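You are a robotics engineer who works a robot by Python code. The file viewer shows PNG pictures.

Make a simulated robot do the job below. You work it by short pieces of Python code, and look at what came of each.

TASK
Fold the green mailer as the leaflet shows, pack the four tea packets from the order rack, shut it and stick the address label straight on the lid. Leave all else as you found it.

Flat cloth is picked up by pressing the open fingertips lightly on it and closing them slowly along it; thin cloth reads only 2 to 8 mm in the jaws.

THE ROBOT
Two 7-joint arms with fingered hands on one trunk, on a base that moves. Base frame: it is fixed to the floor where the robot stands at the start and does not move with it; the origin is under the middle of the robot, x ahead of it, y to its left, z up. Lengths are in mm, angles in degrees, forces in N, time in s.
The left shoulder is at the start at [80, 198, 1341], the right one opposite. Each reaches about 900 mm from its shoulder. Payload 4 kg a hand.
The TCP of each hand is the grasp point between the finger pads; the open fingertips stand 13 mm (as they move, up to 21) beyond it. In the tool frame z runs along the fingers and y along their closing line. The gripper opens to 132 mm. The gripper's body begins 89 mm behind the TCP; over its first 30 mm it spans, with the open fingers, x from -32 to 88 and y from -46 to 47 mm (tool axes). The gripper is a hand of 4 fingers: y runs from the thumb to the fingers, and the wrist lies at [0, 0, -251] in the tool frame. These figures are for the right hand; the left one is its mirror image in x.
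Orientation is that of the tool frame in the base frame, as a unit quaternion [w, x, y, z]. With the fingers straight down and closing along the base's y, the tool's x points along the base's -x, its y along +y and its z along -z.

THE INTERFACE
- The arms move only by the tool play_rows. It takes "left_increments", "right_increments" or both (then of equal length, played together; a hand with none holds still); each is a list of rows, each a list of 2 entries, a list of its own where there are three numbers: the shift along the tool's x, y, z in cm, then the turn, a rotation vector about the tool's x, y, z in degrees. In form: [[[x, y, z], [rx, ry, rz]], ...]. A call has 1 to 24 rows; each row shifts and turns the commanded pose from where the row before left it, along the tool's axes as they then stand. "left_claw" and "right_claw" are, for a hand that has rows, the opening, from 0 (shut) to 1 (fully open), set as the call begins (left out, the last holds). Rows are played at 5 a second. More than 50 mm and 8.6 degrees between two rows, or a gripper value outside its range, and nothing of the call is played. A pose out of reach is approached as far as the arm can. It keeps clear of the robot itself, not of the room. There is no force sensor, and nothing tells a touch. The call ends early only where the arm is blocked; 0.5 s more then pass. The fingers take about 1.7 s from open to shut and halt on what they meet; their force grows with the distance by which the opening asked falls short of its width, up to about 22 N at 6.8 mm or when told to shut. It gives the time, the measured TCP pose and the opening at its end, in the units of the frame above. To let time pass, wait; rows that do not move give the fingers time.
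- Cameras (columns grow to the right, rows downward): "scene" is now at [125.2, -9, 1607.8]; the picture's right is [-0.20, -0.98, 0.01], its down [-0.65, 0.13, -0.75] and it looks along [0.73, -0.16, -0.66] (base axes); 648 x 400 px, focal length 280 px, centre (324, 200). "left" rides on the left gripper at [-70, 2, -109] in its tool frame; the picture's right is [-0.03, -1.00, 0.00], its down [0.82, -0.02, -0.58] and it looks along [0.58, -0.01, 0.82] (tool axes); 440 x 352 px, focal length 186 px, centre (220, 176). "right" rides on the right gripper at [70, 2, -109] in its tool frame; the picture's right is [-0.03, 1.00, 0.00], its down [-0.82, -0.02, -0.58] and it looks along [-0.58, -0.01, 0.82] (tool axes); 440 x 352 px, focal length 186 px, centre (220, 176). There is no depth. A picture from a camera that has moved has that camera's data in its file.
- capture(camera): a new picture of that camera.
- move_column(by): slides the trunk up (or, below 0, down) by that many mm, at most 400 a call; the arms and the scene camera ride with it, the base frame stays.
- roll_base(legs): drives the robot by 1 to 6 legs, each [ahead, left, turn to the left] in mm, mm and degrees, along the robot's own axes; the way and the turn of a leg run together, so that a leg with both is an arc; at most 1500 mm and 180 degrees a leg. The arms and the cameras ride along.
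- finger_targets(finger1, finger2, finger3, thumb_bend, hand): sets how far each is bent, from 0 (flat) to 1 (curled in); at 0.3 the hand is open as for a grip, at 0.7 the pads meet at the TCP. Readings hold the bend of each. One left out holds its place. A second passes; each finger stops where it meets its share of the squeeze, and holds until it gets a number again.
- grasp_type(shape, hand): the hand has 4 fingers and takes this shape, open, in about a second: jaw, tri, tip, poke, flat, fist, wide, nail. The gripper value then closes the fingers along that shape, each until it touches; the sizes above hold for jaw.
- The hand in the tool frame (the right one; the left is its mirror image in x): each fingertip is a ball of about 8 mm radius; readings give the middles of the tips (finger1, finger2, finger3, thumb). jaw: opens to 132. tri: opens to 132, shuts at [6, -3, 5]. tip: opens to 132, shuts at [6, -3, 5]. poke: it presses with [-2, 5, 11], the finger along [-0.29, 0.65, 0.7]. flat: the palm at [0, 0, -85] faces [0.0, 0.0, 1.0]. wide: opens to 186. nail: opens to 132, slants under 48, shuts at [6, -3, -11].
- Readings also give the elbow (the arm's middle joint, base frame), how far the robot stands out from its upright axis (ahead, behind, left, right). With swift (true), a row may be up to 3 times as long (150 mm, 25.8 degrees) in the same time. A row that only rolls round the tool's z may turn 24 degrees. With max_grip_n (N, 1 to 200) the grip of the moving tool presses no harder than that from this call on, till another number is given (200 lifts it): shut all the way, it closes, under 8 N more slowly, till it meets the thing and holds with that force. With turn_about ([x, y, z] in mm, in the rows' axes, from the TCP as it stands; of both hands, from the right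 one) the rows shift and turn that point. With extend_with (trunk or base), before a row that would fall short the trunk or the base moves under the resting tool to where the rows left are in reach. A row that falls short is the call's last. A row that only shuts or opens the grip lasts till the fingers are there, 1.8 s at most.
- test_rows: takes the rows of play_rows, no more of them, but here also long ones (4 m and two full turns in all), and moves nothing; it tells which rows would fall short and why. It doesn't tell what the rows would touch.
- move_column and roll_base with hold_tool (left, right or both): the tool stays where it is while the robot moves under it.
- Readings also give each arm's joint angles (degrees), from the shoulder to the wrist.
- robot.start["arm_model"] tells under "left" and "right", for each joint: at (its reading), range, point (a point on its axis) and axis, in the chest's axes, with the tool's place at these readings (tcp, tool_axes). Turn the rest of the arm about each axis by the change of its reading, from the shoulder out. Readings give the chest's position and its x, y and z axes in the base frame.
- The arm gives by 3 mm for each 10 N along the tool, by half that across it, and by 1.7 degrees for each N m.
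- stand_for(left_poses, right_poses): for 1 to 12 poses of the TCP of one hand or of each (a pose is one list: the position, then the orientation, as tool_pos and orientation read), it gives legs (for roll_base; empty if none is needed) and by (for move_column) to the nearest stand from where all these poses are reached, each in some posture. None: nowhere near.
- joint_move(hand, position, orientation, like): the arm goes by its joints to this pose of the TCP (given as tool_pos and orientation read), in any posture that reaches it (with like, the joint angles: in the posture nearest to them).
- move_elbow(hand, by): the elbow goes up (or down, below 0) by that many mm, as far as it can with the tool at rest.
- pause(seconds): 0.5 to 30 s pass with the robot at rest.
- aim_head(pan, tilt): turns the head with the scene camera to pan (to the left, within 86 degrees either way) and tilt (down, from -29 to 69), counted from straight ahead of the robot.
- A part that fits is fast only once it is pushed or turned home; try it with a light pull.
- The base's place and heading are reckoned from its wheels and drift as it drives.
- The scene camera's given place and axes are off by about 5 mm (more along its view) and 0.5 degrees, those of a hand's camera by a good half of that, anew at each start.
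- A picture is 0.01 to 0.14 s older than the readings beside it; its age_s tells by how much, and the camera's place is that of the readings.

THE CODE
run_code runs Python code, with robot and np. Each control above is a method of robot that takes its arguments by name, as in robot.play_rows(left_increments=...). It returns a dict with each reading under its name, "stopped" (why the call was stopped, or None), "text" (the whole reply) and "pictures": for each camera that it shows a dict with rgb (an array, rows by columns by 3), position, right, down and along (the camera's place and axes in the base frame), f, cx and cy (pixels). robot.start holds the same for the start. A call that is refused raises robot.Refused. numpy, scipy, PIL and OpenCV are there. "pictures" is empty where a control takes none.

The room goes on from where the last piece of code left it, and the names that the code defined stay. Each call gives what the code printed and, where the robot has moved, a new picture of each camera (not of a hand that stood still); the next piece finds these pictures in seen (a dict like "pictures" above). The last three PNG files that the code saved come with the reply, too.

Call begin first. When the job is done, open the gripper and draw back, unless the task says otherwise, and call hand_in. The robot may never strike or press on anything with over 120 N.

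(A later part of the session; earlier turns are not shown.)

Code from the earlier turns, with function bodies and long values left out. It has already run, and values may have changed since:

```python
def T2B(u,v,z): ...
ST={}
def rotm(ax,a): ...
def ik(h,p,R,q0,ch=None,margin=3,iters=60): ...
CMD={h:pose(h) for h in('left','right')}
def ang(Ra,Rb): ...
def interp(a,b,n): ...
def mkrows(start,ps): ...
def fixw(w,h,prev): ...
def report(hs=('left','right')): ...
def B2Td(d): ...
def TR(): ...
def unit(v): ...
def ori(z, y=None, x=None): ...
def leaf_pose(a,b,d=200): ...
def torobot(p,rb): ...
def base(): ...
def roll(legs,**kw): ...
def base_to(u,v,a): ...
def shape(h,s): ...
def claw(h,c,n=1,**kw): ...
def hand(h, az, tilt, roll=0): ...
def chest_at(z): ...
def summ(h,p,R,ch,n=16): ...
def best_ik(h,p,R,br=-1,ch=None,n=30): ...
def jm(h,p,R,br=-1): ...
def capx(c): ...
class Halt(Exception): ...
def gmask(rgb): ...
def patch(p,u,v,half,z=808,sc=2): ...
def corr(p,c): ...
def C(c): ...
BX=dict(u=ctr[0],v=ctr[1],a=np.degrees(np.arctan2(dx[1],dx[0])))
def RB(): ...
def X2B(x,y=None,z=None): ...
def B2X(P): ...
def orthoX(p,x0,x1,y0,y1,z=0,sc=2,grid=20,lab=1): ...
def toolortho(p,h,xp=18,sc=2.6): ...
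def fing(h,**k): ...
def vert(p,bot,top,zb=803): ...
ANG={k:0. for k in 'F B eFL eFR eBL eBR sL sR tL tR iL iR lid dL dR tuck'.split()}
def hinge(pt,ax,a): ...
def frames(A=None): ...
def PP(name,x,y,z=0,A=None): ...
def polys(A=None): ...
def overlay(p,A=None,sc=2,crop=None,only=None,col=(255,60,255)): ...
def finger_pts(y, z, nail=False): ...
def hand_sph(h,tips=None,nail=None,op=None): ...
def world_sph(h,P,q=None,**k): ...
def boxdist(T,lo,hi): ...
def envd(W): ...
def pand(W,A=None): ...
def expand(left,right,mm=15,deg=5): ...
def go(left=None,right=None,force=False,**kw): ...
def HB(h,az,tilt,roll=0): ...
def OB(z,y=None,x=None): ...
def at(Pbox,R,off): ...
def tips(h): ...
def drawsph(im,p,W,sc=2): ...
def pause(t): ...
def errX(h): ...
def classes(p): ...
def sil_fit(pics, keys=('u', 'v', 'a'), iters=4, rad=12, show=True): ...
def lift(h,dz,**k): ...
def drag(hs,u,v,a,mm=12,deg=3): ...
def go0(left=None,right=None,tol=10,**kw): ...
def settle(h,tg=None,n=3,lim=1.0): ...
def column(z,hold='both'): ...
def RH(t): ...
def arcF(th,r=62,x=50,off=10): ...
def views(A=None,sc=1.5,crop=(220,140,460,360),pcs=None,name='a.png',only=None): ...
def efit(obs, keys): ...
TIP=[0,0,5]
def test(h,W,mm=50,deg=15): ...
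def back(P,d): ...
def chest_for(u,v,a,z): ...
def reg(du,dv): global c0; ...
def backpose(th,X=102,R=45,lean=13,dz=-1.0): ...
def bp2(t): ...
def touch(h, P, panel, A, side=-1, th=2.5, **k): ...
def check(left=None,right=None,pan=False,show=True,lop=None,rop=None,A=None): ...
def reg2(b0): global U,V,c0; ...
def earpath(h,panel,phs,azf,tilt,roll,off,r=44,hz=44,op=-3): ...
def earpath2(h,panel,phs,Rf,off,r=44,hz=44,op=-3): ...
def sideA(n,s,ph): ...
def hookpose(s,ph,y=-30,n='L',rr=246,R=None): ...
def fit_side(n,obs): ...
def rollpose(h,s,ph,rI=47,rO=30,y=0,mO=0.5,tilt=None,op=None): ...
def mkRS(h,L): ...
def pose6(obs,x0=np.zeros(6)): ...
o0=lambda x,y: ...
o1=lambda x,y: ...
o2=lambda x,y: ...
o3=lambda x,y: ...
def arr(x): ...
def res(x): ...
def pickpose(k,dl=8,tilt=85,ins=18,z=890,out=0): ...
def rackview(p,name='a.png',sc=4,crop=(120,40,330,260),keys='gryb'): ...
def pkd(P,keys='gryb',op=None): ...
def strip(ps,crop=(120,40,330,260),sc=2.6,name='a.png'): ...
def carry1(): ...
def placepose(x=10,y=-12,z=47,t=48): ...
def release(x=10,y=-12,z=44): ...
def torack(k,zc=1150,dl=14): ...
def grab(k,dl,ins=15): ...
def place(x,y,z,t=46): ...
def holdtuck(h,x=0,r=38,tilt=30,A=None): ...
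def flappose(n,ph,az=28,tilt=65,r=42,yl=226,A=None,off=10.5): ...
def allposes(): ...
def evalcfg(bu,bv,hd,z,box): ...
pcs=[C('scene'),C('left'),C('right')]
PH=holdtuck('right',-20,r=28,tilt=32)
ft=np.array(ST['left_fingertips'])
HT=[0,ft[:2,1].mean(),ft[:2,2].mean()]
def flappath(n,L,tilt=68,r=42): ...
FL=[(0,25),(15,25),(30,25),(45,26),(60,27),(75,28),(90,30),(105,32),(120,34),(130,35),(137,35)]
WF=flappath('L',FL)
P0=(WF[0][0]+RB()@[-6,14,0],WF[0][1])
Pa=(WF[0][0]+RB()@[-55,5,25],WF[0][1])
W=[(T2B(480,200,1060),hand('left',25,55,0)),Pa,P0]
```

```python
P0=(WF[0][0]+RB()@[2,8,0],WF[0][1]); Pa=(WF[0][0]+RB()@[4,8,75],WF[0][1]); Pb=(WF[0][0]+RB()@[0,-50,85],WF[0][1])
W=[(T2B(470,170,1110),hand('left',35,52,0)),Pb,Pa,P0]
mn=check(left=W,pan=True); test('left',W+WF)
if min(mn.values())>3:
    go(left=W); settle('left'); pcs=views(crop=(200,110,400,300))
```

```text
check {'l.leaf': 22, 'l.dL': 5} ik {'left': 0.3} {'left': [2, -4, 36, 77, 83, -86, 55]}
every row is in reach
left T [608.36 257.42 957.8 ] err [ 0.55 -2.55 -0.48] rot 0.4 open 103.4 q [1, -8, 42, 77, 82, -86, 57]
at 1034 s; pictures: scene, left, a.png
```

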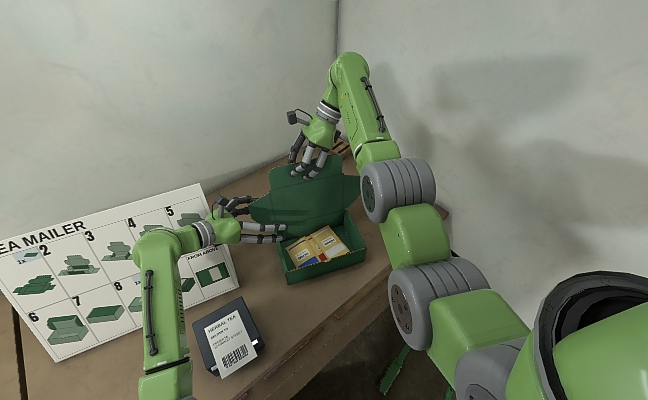

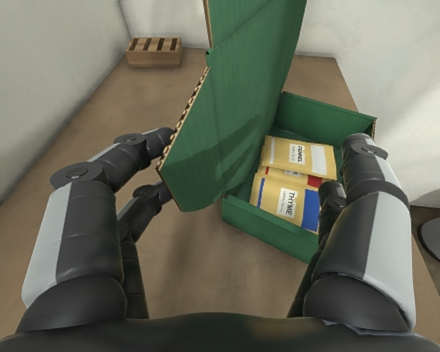

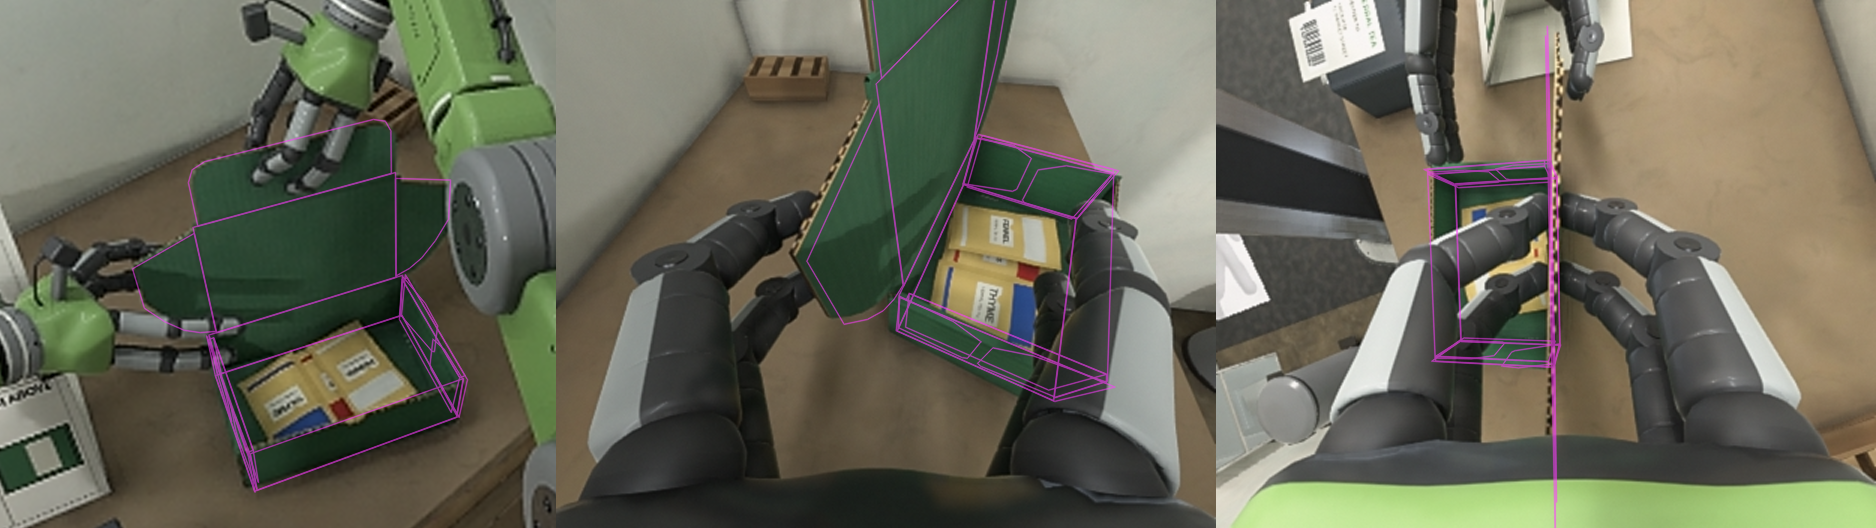

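```python
sil_fit(pcs,('u','v','a','lid'),rad=8,iters=4)
WF=flappath('L',FL[:7])
go(left=WF,mm=5,tol=None,force=True); ANG['dL']=90
print(errX('left'),errX('right'),ST['left_fingertips'])
pcs=views(crop=(200,110,400,300))
```

```text
fit {'u': 706.7, 'v': 146.4, 'a': -21.2, 'lid': -5.7} n 594 med 0.90
0 2 [-159.  250.] {} {'leaf': 19}
15 0 [-139.  243.] {} {'leaf': 29}
30 0 [-139.  243.] {} {'leaf': 38}
45 0 [-139.  243.] {} {'leaf': 49}
60 0 [-140.  243.] {} {'leaf': 58}
75 0 [-141.  243.] {} {}
90 0 [-143.  243.] {} {}
left T [611.51 198.55 964.8 ] err [-1.67  2.01 -1.02] rot 0.6 open 104.4 q [-4, -20, 45, 88, 76, -82, 61]
[-2.28  1.27 -1.02] [ 1.65 -2.11 -1.35] [[-17.9, 36.6, 6.8], [17.9, 31.5, 5.8], [17.7, -82.8, 1.5], [-18.5, -84.4, -0.2]]
at 1038 s; pictures: scene, left, a.png
```

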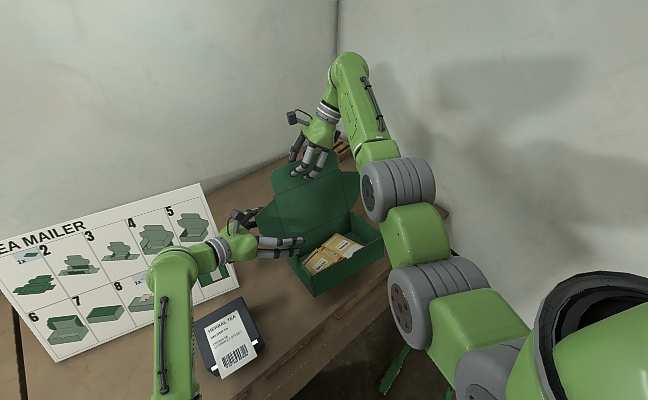

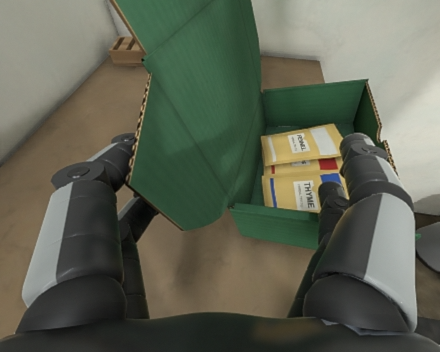

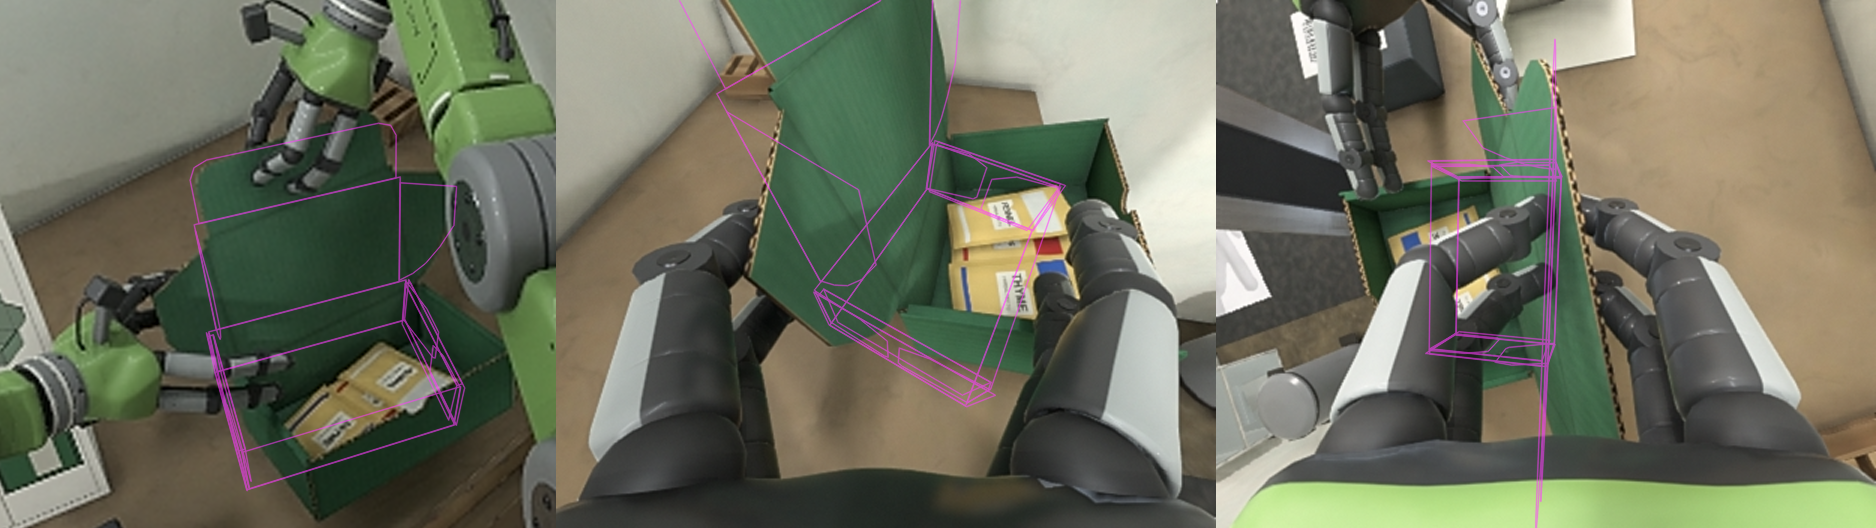

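```python
ANG['dL']=0
go(left=[WF[4],WF[2],(WF[1][0]+RB()@[0,5,0],WF[1][1])],mm=6,tol=None,force=True)
go(left=CMD['left'][0]+np.array([0,0,85.]),mm=10,tol=None,force=True)
claw('right',0.35,5)
go(right=back(CMD['right'],75),mm=10,tol=None,force=True); pause(1)
pcs=[C('scene'),C('left'),C('right')]
BX.update(u=715,v=125,a=-10); ANG.update(lid=-8)
sil_fit(pcs,('u','v','a'),rad=25,iters=6); views(pcs=pcs,crop=(220,100,420,290))
```

```text
left T [599.07 250.79 957.4 ] err [-1.99  0.88 -2.83] rot 0.5 open 102.8 q [3, -8, 42, 76, 86, -91, 55]
left T [ 599.62  250.08 1046.1 ] err [-1.44  0.17  0.87] rot 0.6 open 102.8 q [3, -8, 52, 78, 88, -98, 68]
right T [ 765.4   242.05 1108.1 ] err [ 0.05 -1.03 -1.23] rot 0.5 open 46.5 q [7, 69, 31, 4, 101, -157, 68]
fit {'u': 701.7, 'v': 132.8, 'a': -19.3} n 794 med 0.91
at 1049 s; pictures: scene, right, left, a.png
```

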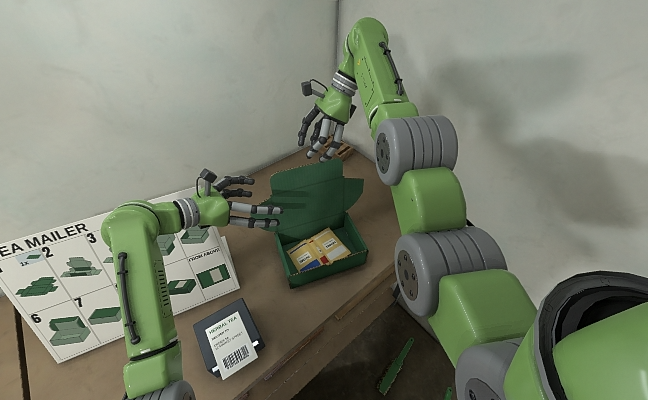

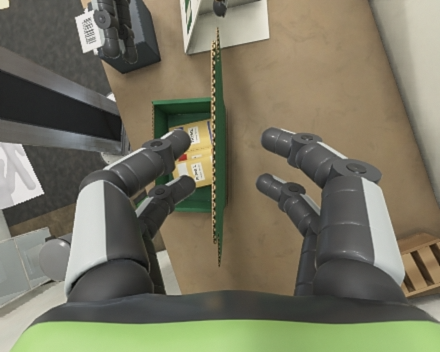

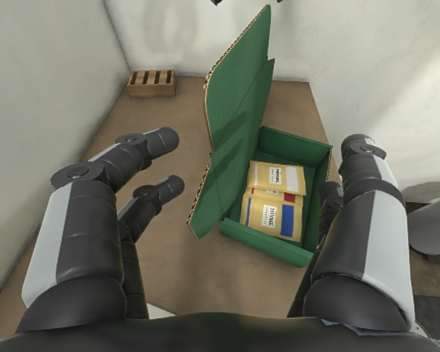

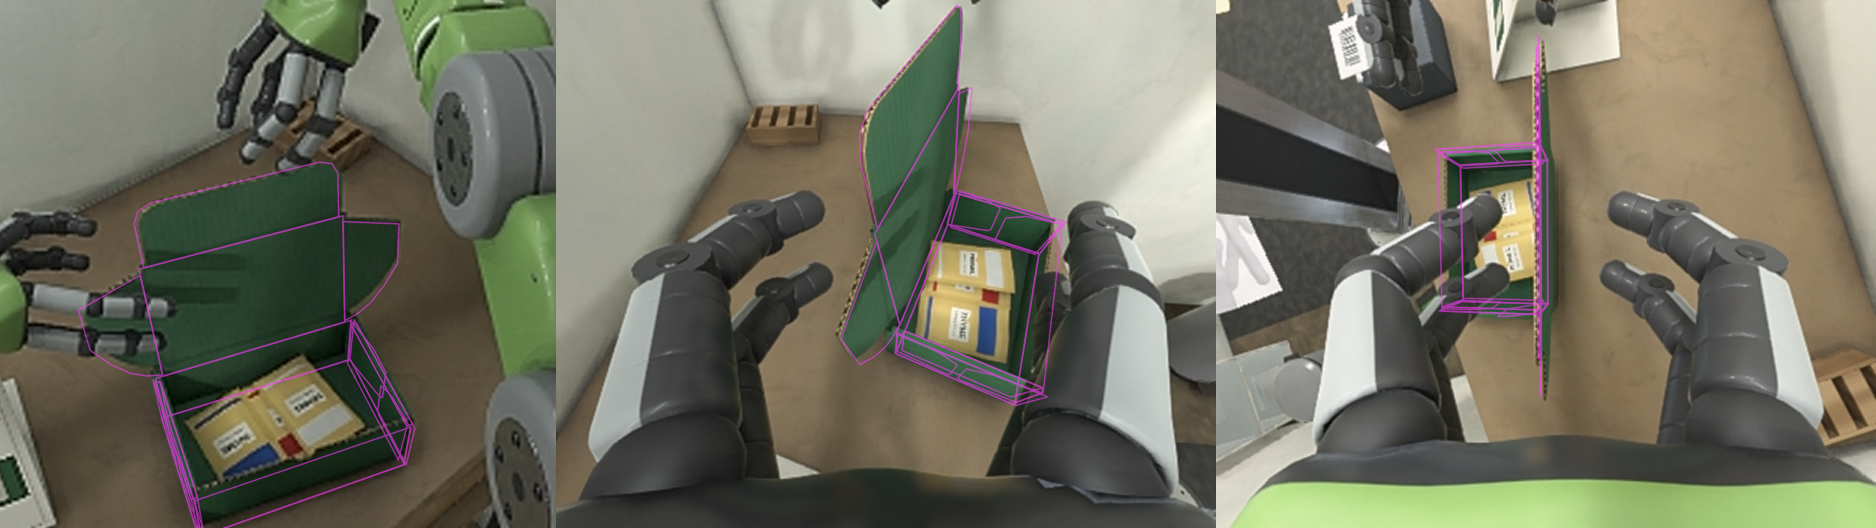

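```python
BX.update(u=705,v=140,a=-19); ANG.update(lid=-2,tuck=2)
sil_fit(pcs,('u','v','a','lid','tuck'),rad=6,iters=4); views(pcs=pcs,crop=(220,100,420,290),name='b.png')
Rv=HB('right',180,0,-90)
W=[(X2B(60,0,305),HB('right',155,32,-20)),(X2B(100,-15,200),HB('right',130,20,-80)),(X2B(108,0,140),HB('right',130,6,-125)),at([108,8,110],Rv,TIP)]
mn=check(right=W+[at([108,8,36],Rv,TIP)],pan=True); test('right',W+[at([108,8,36],Rv,TIP)])
go(right=W,deg=8,rc=0.3); settle('right')
pcs=[C('scene'),C('left'),C('right')]; sil_fit(pcs,('u','v','a','lid','tuck'),rad=5,iters=3); views(pcs=pcs,crop=(220,100,420,290))
```

```text
fit {'u': 705.9, 'v': 143.6, 'a': -19.3, 'lid': -3.4, 'tuck': -0.1} n 873 med 0.87
check {'r.table': 30, 'r.tuck': 8} ik {'right': 0.3} {'right': [4, 16, 26, 70, 59, -147, -40]}
every row is in reach
right T [809.33 116.81 919.3 ] err [-1.11  1.36 -0.7 ] rot 0.6 open 38.4 q [4, 5, 65, 44, 62, -150, -38]
fit {'u': 705.9, 'v': 144.4, 'a': -19.3, 'lid': -2.0, 'tuck': -3.1} n 695 med 0.95
at 1054 s; pictures: scene, right, b.png, a.png
```

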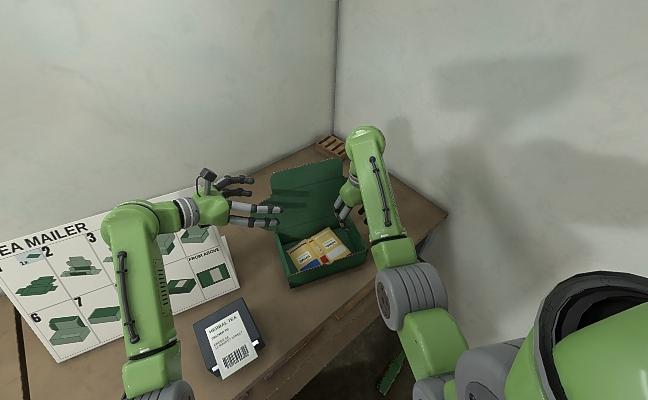

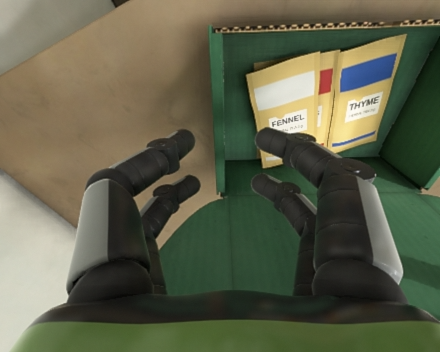

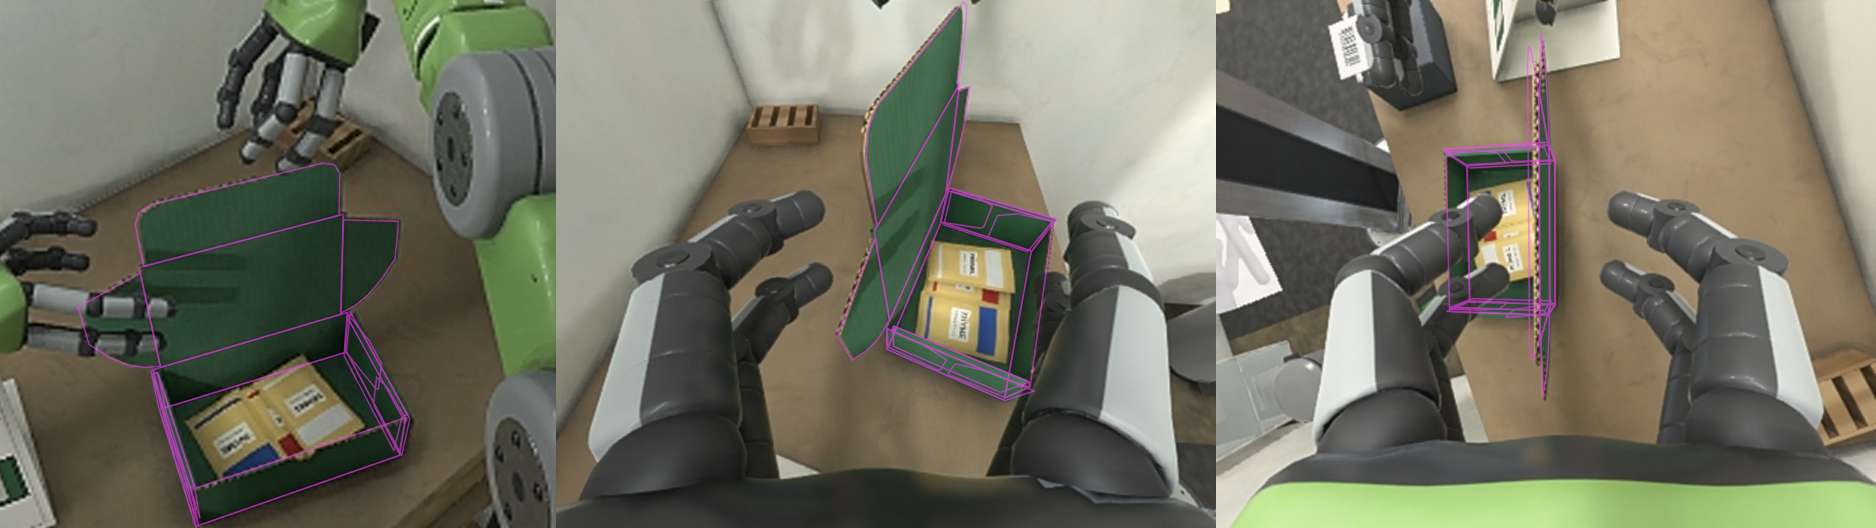

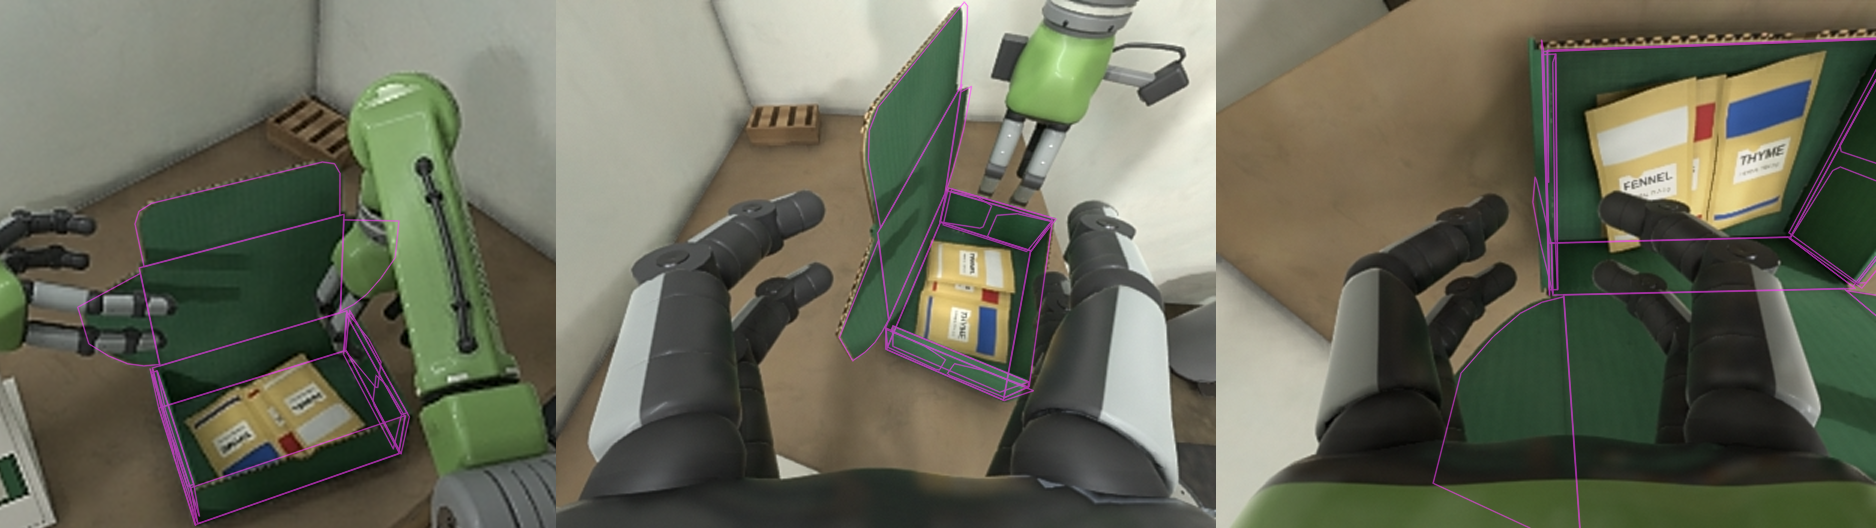

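```python
Rh=HB('right',180,10,-90)
go(right=at([110,8,42],Rh,TIP),mm=10); settle('right'); claw('right',0,7); print(np.round(tips('right'),1))
drag(['right'],732,144,-18,mm=8); lift('right',-3.5,mm=2)
def lidR(A=None):
    T=frames(A)['lid']; T0_=np.array([[1,0,0],[0,0,-1],[0,1,0]],float); return RB()@T[:3,:3]@T0_.T@RB().T
def pinchflap(n,ph,dl,tilt=70,r=44,yl=228,A=None):
    h='left' if n=='L' else 'right'; sg=-1 if n=='L' else 1; A={**(A or {}),'d'+n:ph}
    R=lidR(A)@HB(h,ph if n=='L' else 180-ph,tilt,0)@rotm([1,0,0],np.radians(-dl))
    return at(PP('d'+n,sg*(102+r),yl,-1.25,A),R,TIP)
pcs=[C('scene'),C('left'),C('right')]; sil_fit(pcs,('u','v','a','lid'),rad=5,iters=3); views(pcs=pcs,crop=(220,100,420,290))
FP=[(0,18),(10,16),(20,12),(32,8),(45,4),(60,0),(75,-4),(90,-8),(105,-13),(118,-18),(128,-22),(137,-25)]
for ph,dl in FP[::2]+FP[-1:]:
    P=pinchflap('L',ph,dl); z=RB().T@P[1][:,2]; W=world_sph('left',P,op=2)
    print(ph,round(np.degrees(np.arctan2(z[1],z[0]))),{k:v for k,v in pand(W,{'dL':ph}).items() if v[0]<20 and k!='dL'},{k:round(v) for k,v in envd(W).items() if v<60})
WF=[pinchflap('L',ph,dl) for ph,dl in FP]
check(left=WF,lop=2); test('left',WF)
```

```text
right T [814.8  114.86 851.4 ] err [ 1.56 -0.5  -0.52] rot 0.6 open 38.4 q [10, 7, 52, 47, 62, -137, -51]
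[[100.5 -11.   44.1]
 [100.7  26.   42.4]
 [119.4  26.4  39.7]
 [120.1 -10.7  40.4]]
right T [840.45 115.51 852.8 ] err [ 0.53 -1.84  0.88] rot 0.6 open 9.2 q [12, 12, 49, 43, 62, -137, -54]
right T [841.06 117.   851.2 ] err [ 1.14 -0.34  2.78] rot 0.2 open 9.3 q [12, 13, 48, 43, 62, -136, -55]
fit {'u': 729.7, 'v': 143.3, 'a': -18.3, 'lid': -2.1} n 612 med 0.66
0 18 {} {'leaf': 5}
20 31 {} {'leaf': 43}
45 48 {} {}
75 70 {} {}
105 91 {} {}
128 105 {} {}
137 111 {'lid': (15.6, 27)} {}
check {'l.leaf': 5, 'hands': -21} ik {'left': 59.8} {'left': [-47, 30, -20, 109, -26, -97, 172]}
left hand would fall short: row 11, 12, 13 (row 11: joint 7 at its end (1 is at the shoulder); short by 7.0 mm and 5.0 degrees; the last pose is in reach with the trunk moved by -50.0 mm; with extend_with the robot looks for a place from which the rows are in reach)
at 1062 s; pictures: scene, right, a.png
```

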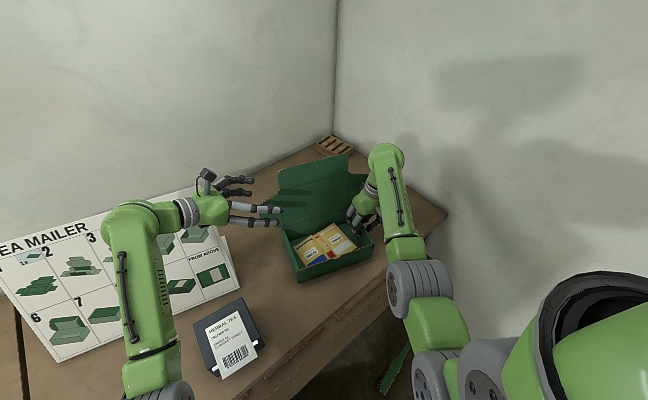

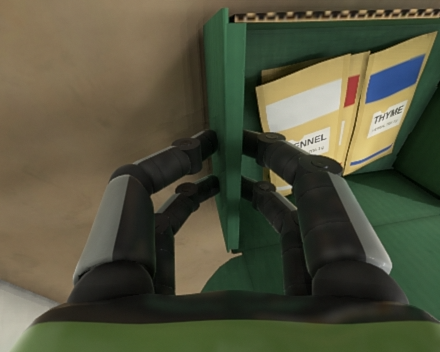

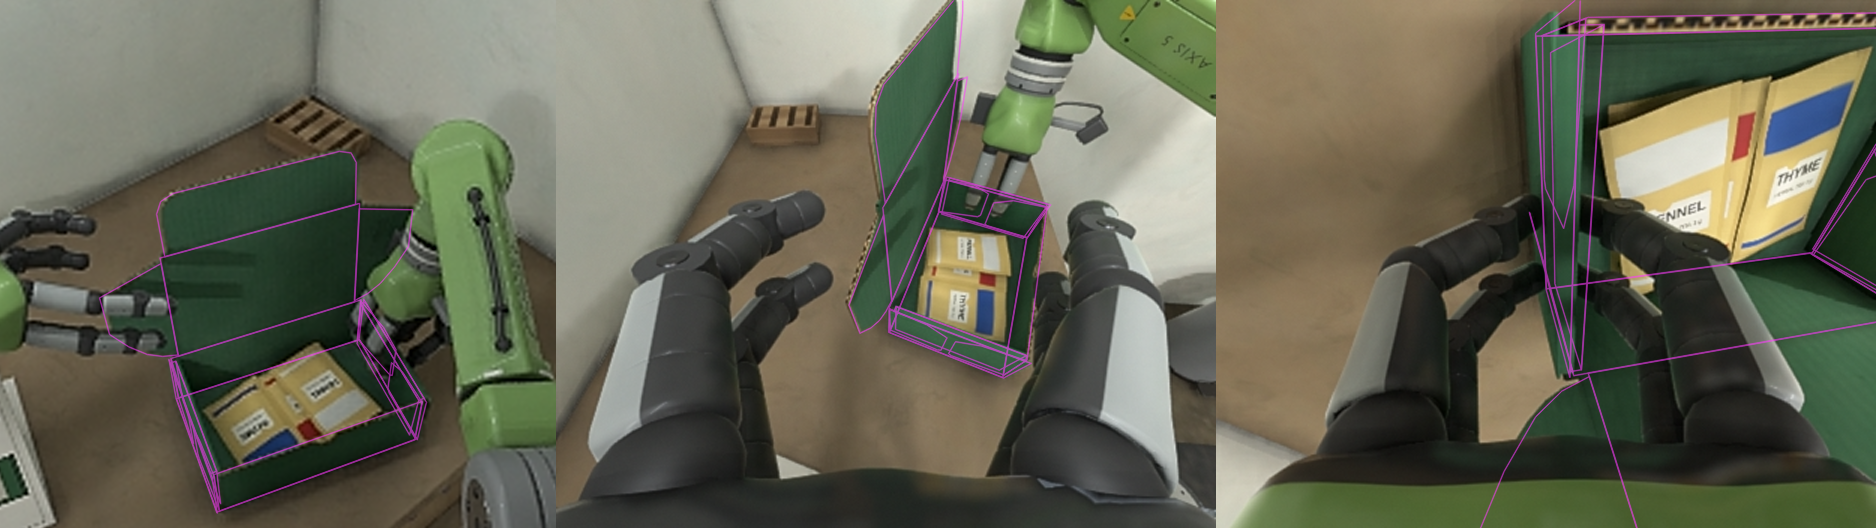

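```python
def pinchflap(n,ph,dl,tilt=70,r=44,yl=228,A=None,flip=0):
    h='left' if n=='L' else 'right'; sg=-1 if n=='L' else 1; A={**(A or {}),'d'+n:ph}
    R=lidR(A)@HB(h,ph if n=='L' else 180-ph,tilt,0)@rotm([1,0,0],np.radians(-dl))@rotm([0,0,1],np.radians(flip))
    return at(PP('d'+n,sg*(102+r),yl,-1.25,A),R,TIP)
def simpath(h,W,other,q0=None,op=2,A=None,br=-1,ch=None):
    o='left' if h=='right' else 'right'; qo,_=ik(o,*other,ST[o+'_joint angles'],ch); Wo=world_sph(o,other,qo)
    q=q0 if q0 is not None else best_ik(h,*W[0],br,ch); 
    if q is None: print('no ik'); return
    mn={}; qs=[]; we=0
    for i in range(len(W)):
        for P in (interp(W[i-1],W[i],3) if i else [W[0]]):
            q,e=ik(h,*P,q,ch,margin=0); we=max(we,e); S=world_sph(h,P,q,op=op)
            d={**envd(S),'hands':(np.linalg.norm(S[:,None,:3]-Wo[None,:,:3],axis=2)-S[:,None,3]-Wo[None,:,3]).min()}
            for k,v in d.items(): mn[k]=min(mn.get(k,1e9),v)
        qs.append(np.round(q).astype(int).tolist())
    print('  err %.0f'%we,{k:round(v) for k,v in mn.items() if v<50},qs[0],qs[len(qs)//2],qs[-1])
old=dict(BX)
for box in ((732,143,-18),(750,140,-12)):
    BX.update(u=box[0],v=box[1],a=box[2])
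    for tl in (55,65):
        for fl in (0,180):
            print(box,tl,fl,end=''); simpath('left',[pinchflap('L',ph,dl,tilt=tl,flip=fl) for ph,dl in FP],at([110,8,42],HB('right',180,20,-90),TIP))
BX.update(old)
```

```text
(732, 143, -18) 55 0  err 68 {'leaf': 24, 'hands': 28} [0, 4, 40, 70, 80, -102, 58] [-30, -16, 49, 89, 12, -86, 133] [-42, 24, -6, 106, -10, -101, 172]
(732, 143, -18) 55 180  err 0 {'leaf': 16, 'hands': 28} [0, 13, 21, 84, 82, -106, -117] [-30, -4, 27, 104, 15, -92, -45] [-47, 19, 21, 75, -15, -111, 21]
(732, 143, -18) 65 0  err 63 {'leaf': 12, 'hands': 3} [3, 2, 39, 68, 88, -95, 51] [-31, -23, 49, 90, 0, -67, 131] [-45, 23, -5, 103, -20, -99, 172]
(732, 143, -18) 65 180  err 0 {'leaf': 6, 'hands': 3} [3, 8, 25, 78, 88, -97, -125] [-31, -14, 33, 101, 2, -72, -49] [-50, 17, 24, 68, -27, -106, 20]
(750, 140, -12) 55 0  err 92 {'leaf': 48, 'hands': -2} [-3, -5, 47, 73, 72, -95, 62] [-36, -17, 55, 83, 3, -87, 145] [-43, 25, -5, 104, -11, -102, 172]
(750, 140, -12) 55 180  err 0 {'leaf': 41, 'hands': -2} [-3, -5, 47, 73, 72, -95, -118] [-36, -17, 55, 83, 3, -87, -35] [-49, 16, 42, 49, -17, -112, 32]
(750, 140, -12) 65 0  err 85 {'leaf': 37, 'hands': -25} [0, -11, 53, 65, 80, -85, 51] [-38, -28, 63, 77, -13, -68, 146] [-46, 26, -7, 103, -21, -101, 172]
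(750, 140, -12) 65 180  err 0 {'leaf': 32, 'hands': -25} [0, 6, 18, 91, 80, -91, -120] [-38, -7, 24, 105, -7, -79, -36] [-52, 27, 14, 66, -26, -114, 30]
at 1062 s; pictures: none, as the robot has not moved
```

```python
p,R=CMD['right']; tp=p+R@np.array(TIP,float); R2=HB('right',180,19,-90)
R2=RB()@rotm([0,1,0],np.radians(9))@RB().T@R; print(np.round(RB().T@R2[:,2],2))
go(right=(tp-R2@np.array(TIP,float),R2),deg=3,tol=None,force=True)
drag(['right'],741,143,-17.5,mm=6)
P0=pinchflap('L',0,18,tilt=55,flip=180)
W=[(T2B(520,170,1100),hand('left',30,55,0)),(T2B(520,170,1100),hand('left',30,55,90)),(T2B(530,190,1090),hand('left',25,55,179))]
check(left=W,pan=True); go(left=W,lc=0.33,deg=8)
W=[(P0[0]+RB()@[-5,-15,85],P0[1]),(P0[0]+RB()@[-3,0,60],P0[1])]
check(left=W+[P0],pan=True); go(left=W); settle('left')
pcs=[C('scene'),C('left'),C('right')]; sil_fit(pcs,('u','v','a','lid'),rad=5,iters=3); views(pcs=pcs,crop=(220,100,420,290))
```

```text
[-0.33 -0.   -0.95]
right T [842.34 116.99 850.  ] err [ 1.7  -0.12  1.77] rot 0.2 open 9.1 q [16, 16, 46, 38, 70, -136, -57]
right T [852.01 115.67 850.7 ] err [-0.23 -2.59  2.47] rot 0.3 open 9.1 q [17, 19, 44, 36, 70, -136, -59]
check {} ik {'left': 0.1} {'left': [-1, -7, 39, 119, 76, -126, -63]}
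left T [ 528.02  191.49 1089.1 ] err [-1.98  1.49 -0.9 ] rot 0.7 open 43.4 q [-2, -10, 43, 119, 76, -127, -62]
check {'l.leaf': 16} ik {'left': 0.2} {'left': [-1, 15, 18, 86, 81, -106, -115]}
left T [ 618.27  266.33 1025.2 ] err [-1.12  0.55  1.72] rot 0.7 open 43.7 q [-1, 15, 26, 88, 85, -114, -105]
fit {'u': 737.6, 'v': 142.3, 'a': -16.8, 'lid': -3.4} n 432 med 1.15
at 1073 s; pictures: scene, right, left, a.png
```

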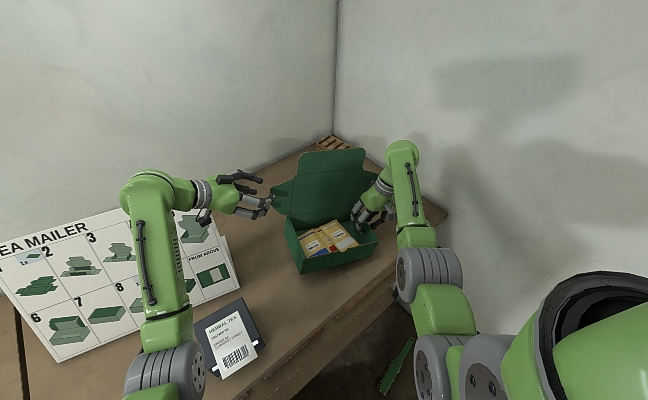

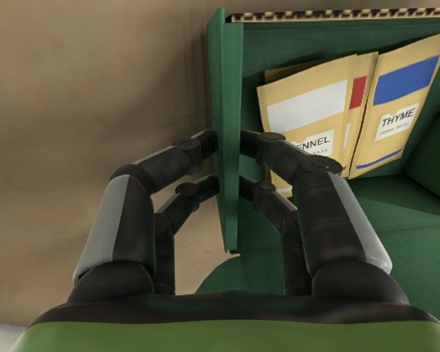

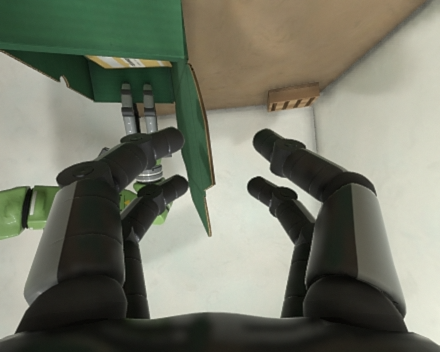

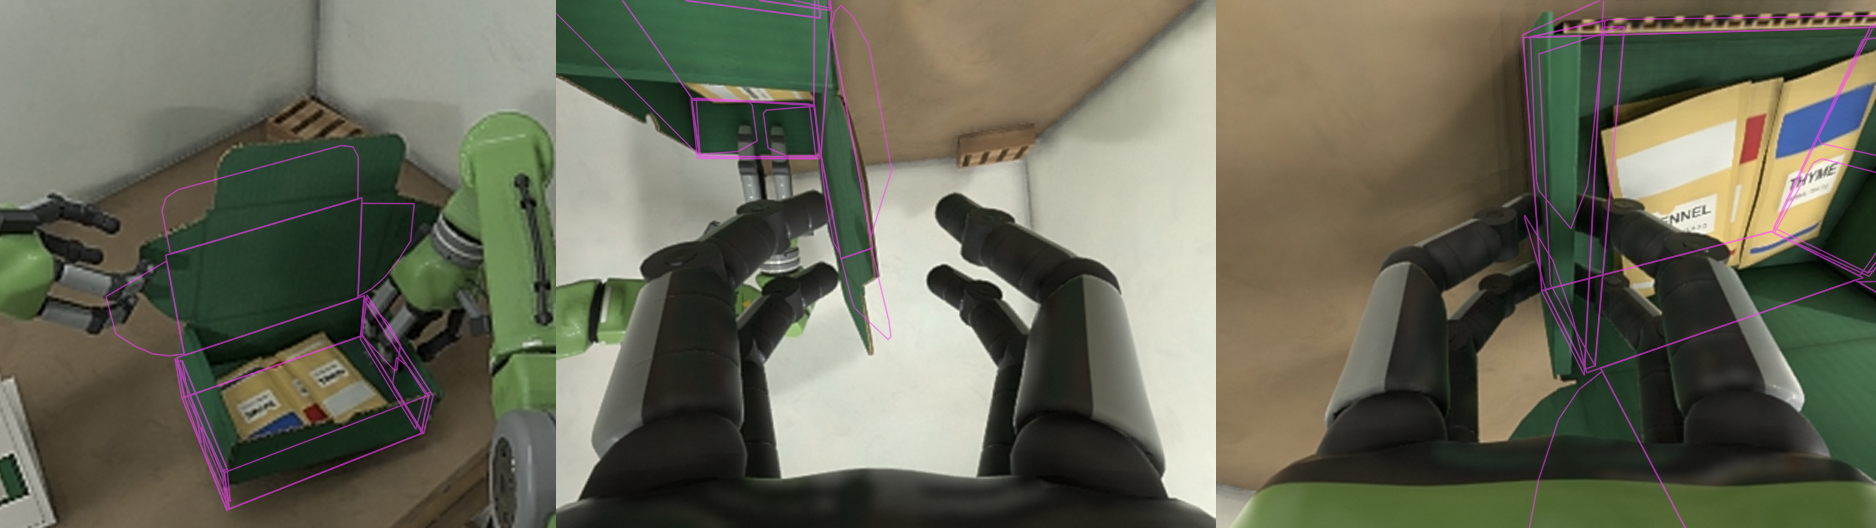

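```python
go(left=CMD['left'][0]+RB()@[-15,0,25],tol=None,force=True)
def leanR(d):
    p,R=CMD['right']; tp=p+R@np.array(TIP,float); R2=RB()@rotm([0,1,0],np.radians(d))@RB().T@R
    go(right=(tp-R2@np.array(TIP,float),R2),deg=2,tol=None,force=True)
leanR(-9); claw('right',0.25,4); pause(0.5)
BX.update(u=739,v=143,a=-17.5); ANG.update(lid=-2.5)
pcs=[C('scene'),C('left'),C('right')]; sil_fit(pcs,('u','v','a','lid'),rad=6,iters=3); views(pcs=pcs,crop=(220,100,420,290))
```

```text
left T [ 608.65  271.49 1047.9 ] err [ 3.61  1.38 -0.58] rot 0.4 open 43.7 q [0, 16, 29, 88, 88, -118, -100]
right T [852.52 115.82 851.7 ] err [ 1.02 -2.66  3.28] rot 0.3 open 9.7 q [13, 14, 48, 42, 60, -135, -58]
fit {'u': 739.7, 'v': 141.5, 'a': -17.0, 'lid': -1.1} n 456 med 0.68
at 1077 s; pictures: scene, right, left, a.png
```

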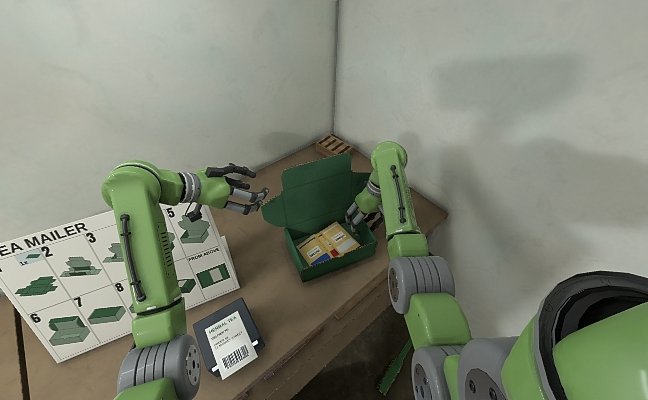

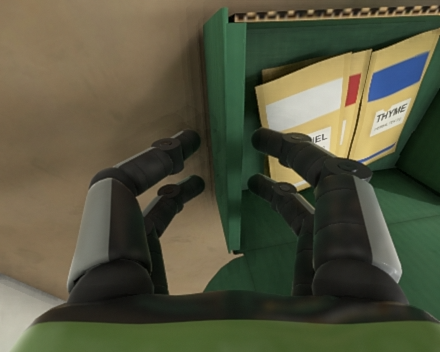

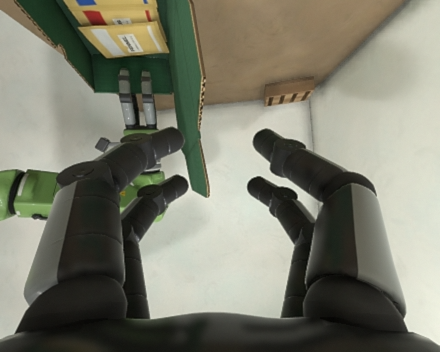

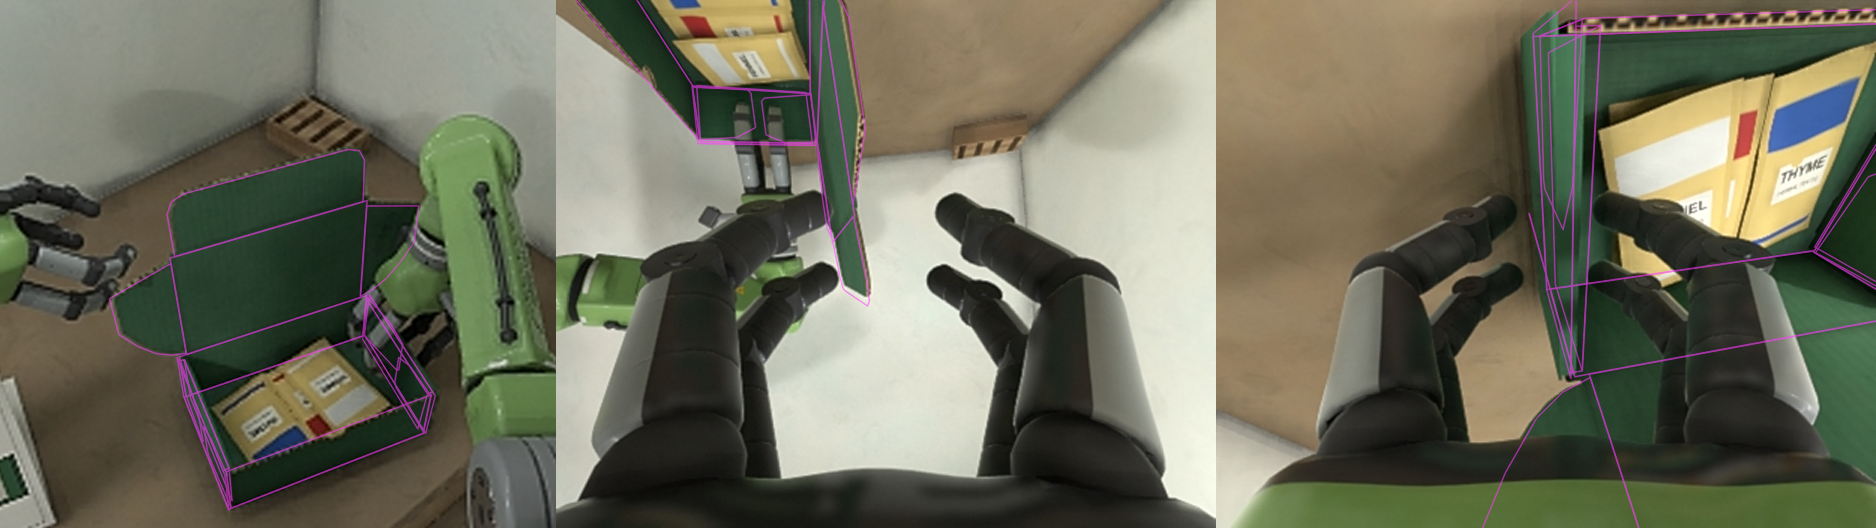

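```python
go(right=at([110,8,50],HB('right',180,18,-90),TIP),mm=4,deg=3,tol=None,force=True); settle('right'); claw('right',0,6); print(np.round(tips('right'),1))
lift('right',-3.5,mm=2)
pcs=[C('scene'),C('left'),C('right')]; sil_fit(pcs,('u','v','a','lid'),rad=6,iters=3); views(pcs=pcs,crop=(220,100,420,290),name='b.png')
P0=pinchflap('L',0,16,tilt=55,flip=180)
check(left=[(P0[0]+RB()@[-3,0,60],P0[1]),P0],pan=True)
go(left=[(P0[0]+RB()@[-3,0,60],P0[1]),P0],mm=8); settle('left'); claw('left',0,7); print(np.round(tips('left'),1))
pcs=views(crop=(220,100,420,290))
```

```text
right T [848.03 114.59 860.7 ] err [-0.73 -2.    0.94] rot 0.5 open 34.1 q [17, 17, 49, 36, 70, -138, -57]
[[100.   -9.   53.9]
 [100.   26.3  54.1]
 [120.4  26.8  47.6]
 [118.9 -10.4  49.1]]
right T [850.44 116.86 858.5 ] err [1.68 0.27 2.24] rot 0.6 open 8.0 q [16, 17, 48, 36, 69, -137, -58]
fit {'u': 739.8, 'v': 144.2, 'a': -18.6, 'lid': -1.3} n 477 med 0.79
check {'l.leaf': 8} ik {'left': 0.3} {'left': [0, 16, 19, 82, 83, -107, -118]}
left T [623.8  267.86 962.4 ] err [ 0.77  0.52 -1.17] rot 0.3 open 43.7 q [-1, 15, 20, 84, 82, -107, -116]
[[-155.5   72.8  139.9]
 [-135.6   77.1  169.9]
 [-138.2   89.8  170.6]
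 [-158.7   85.5  140.8]]
at 1090 s; pictures: scene, right, left, b.png, a.png
```

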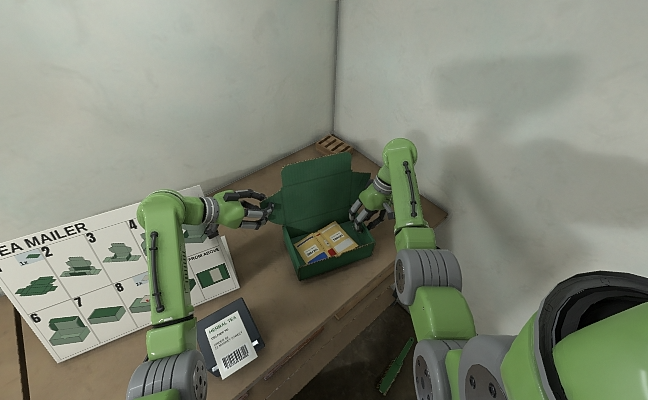

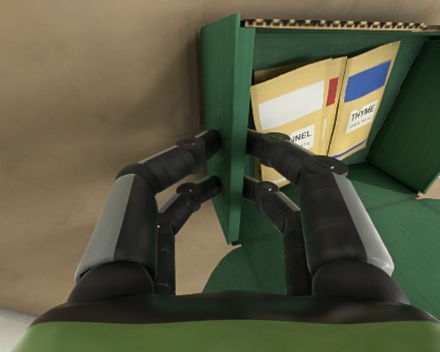

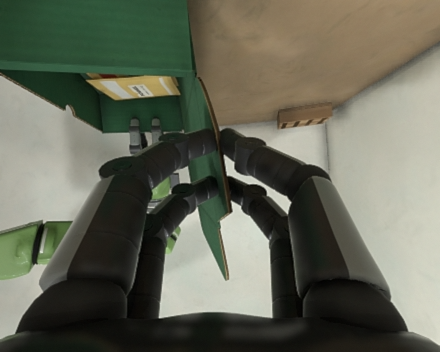

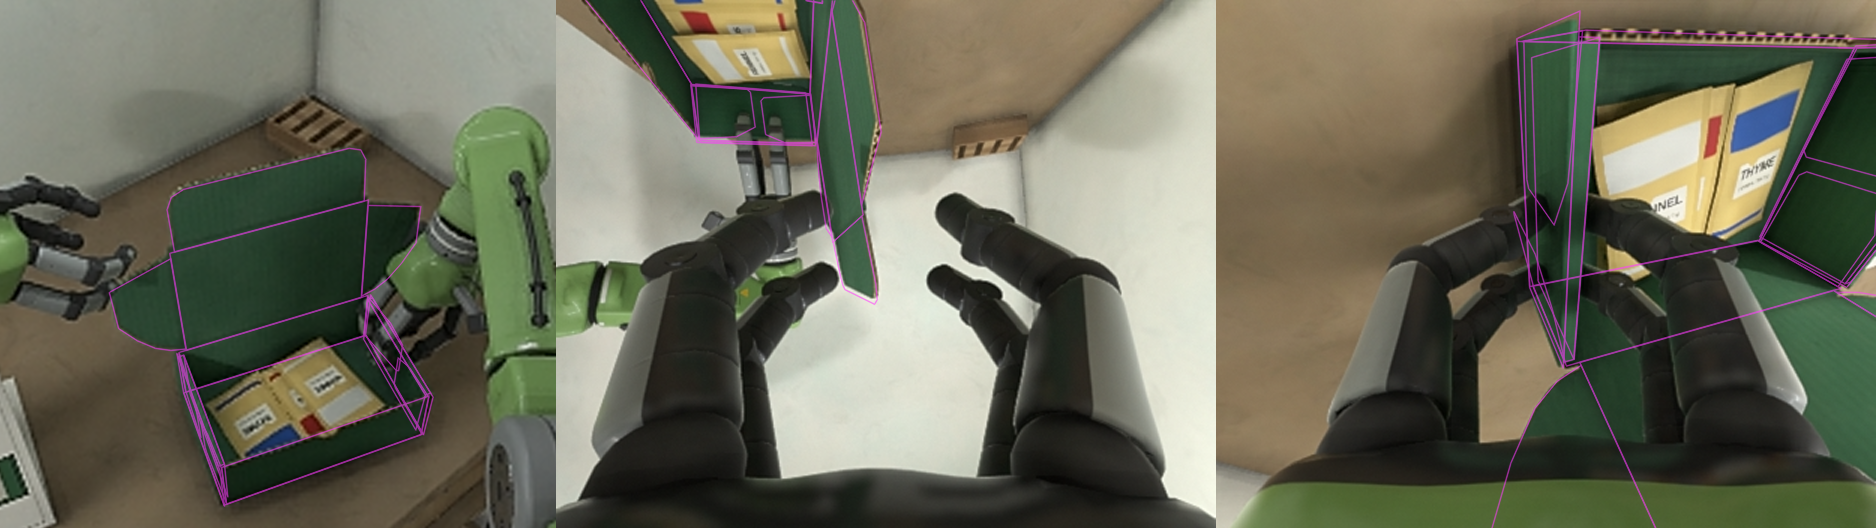

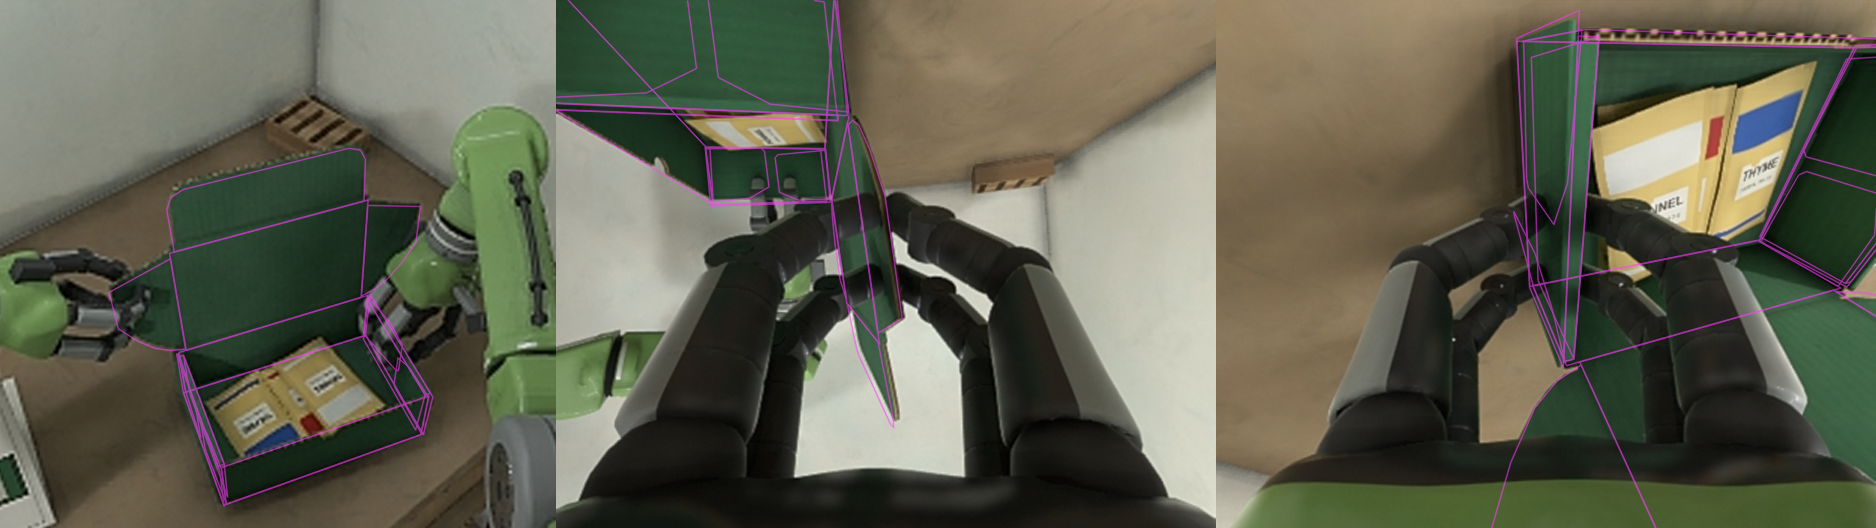

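```python
FP=[(8,16),(16,16),(25,16),(35,15),(47,12),(60,7),(75,1),(90,-6),(105,-12),(118,-17),(128,-21),(137,-24)]
AL={'lid':-4}
WF=[pinchflap('L',ph,dl,tilt=55,flip=180,A=AL) for ph,dl in FP]
check(left=WF); 
go(left=WF[:6],mm=4,deg=3,tol=None,force=True); ANG.update(dL=60,lid=-4)
print(errX('left'),errX('right'),ST['left_fingertips'])
pcs=views(crop=(220,100,420,290))
```

```text
check {'l.leaf': 19, 'hands': 26} ik {'left': 0.0} {'left': [-47, 23, 20, 72, -12, -113, 20]}
left T [633.49 225.15 968.3 ] err [0.09 0.22 0.66] rot 0.5 open 0.1 q [-28, -2, 28, 103, 20, -95, -56]
[0.02 0.24 0.66] [1.06 0.84 2.44] [[-18.5, 6.7, 4.1], [17.6, 6.3, 4.5], [18.0, -7.4, 3.9], [-18.6, -5.9, 4.5]]
at 1095 s; pictures: scene, left, a.png
```

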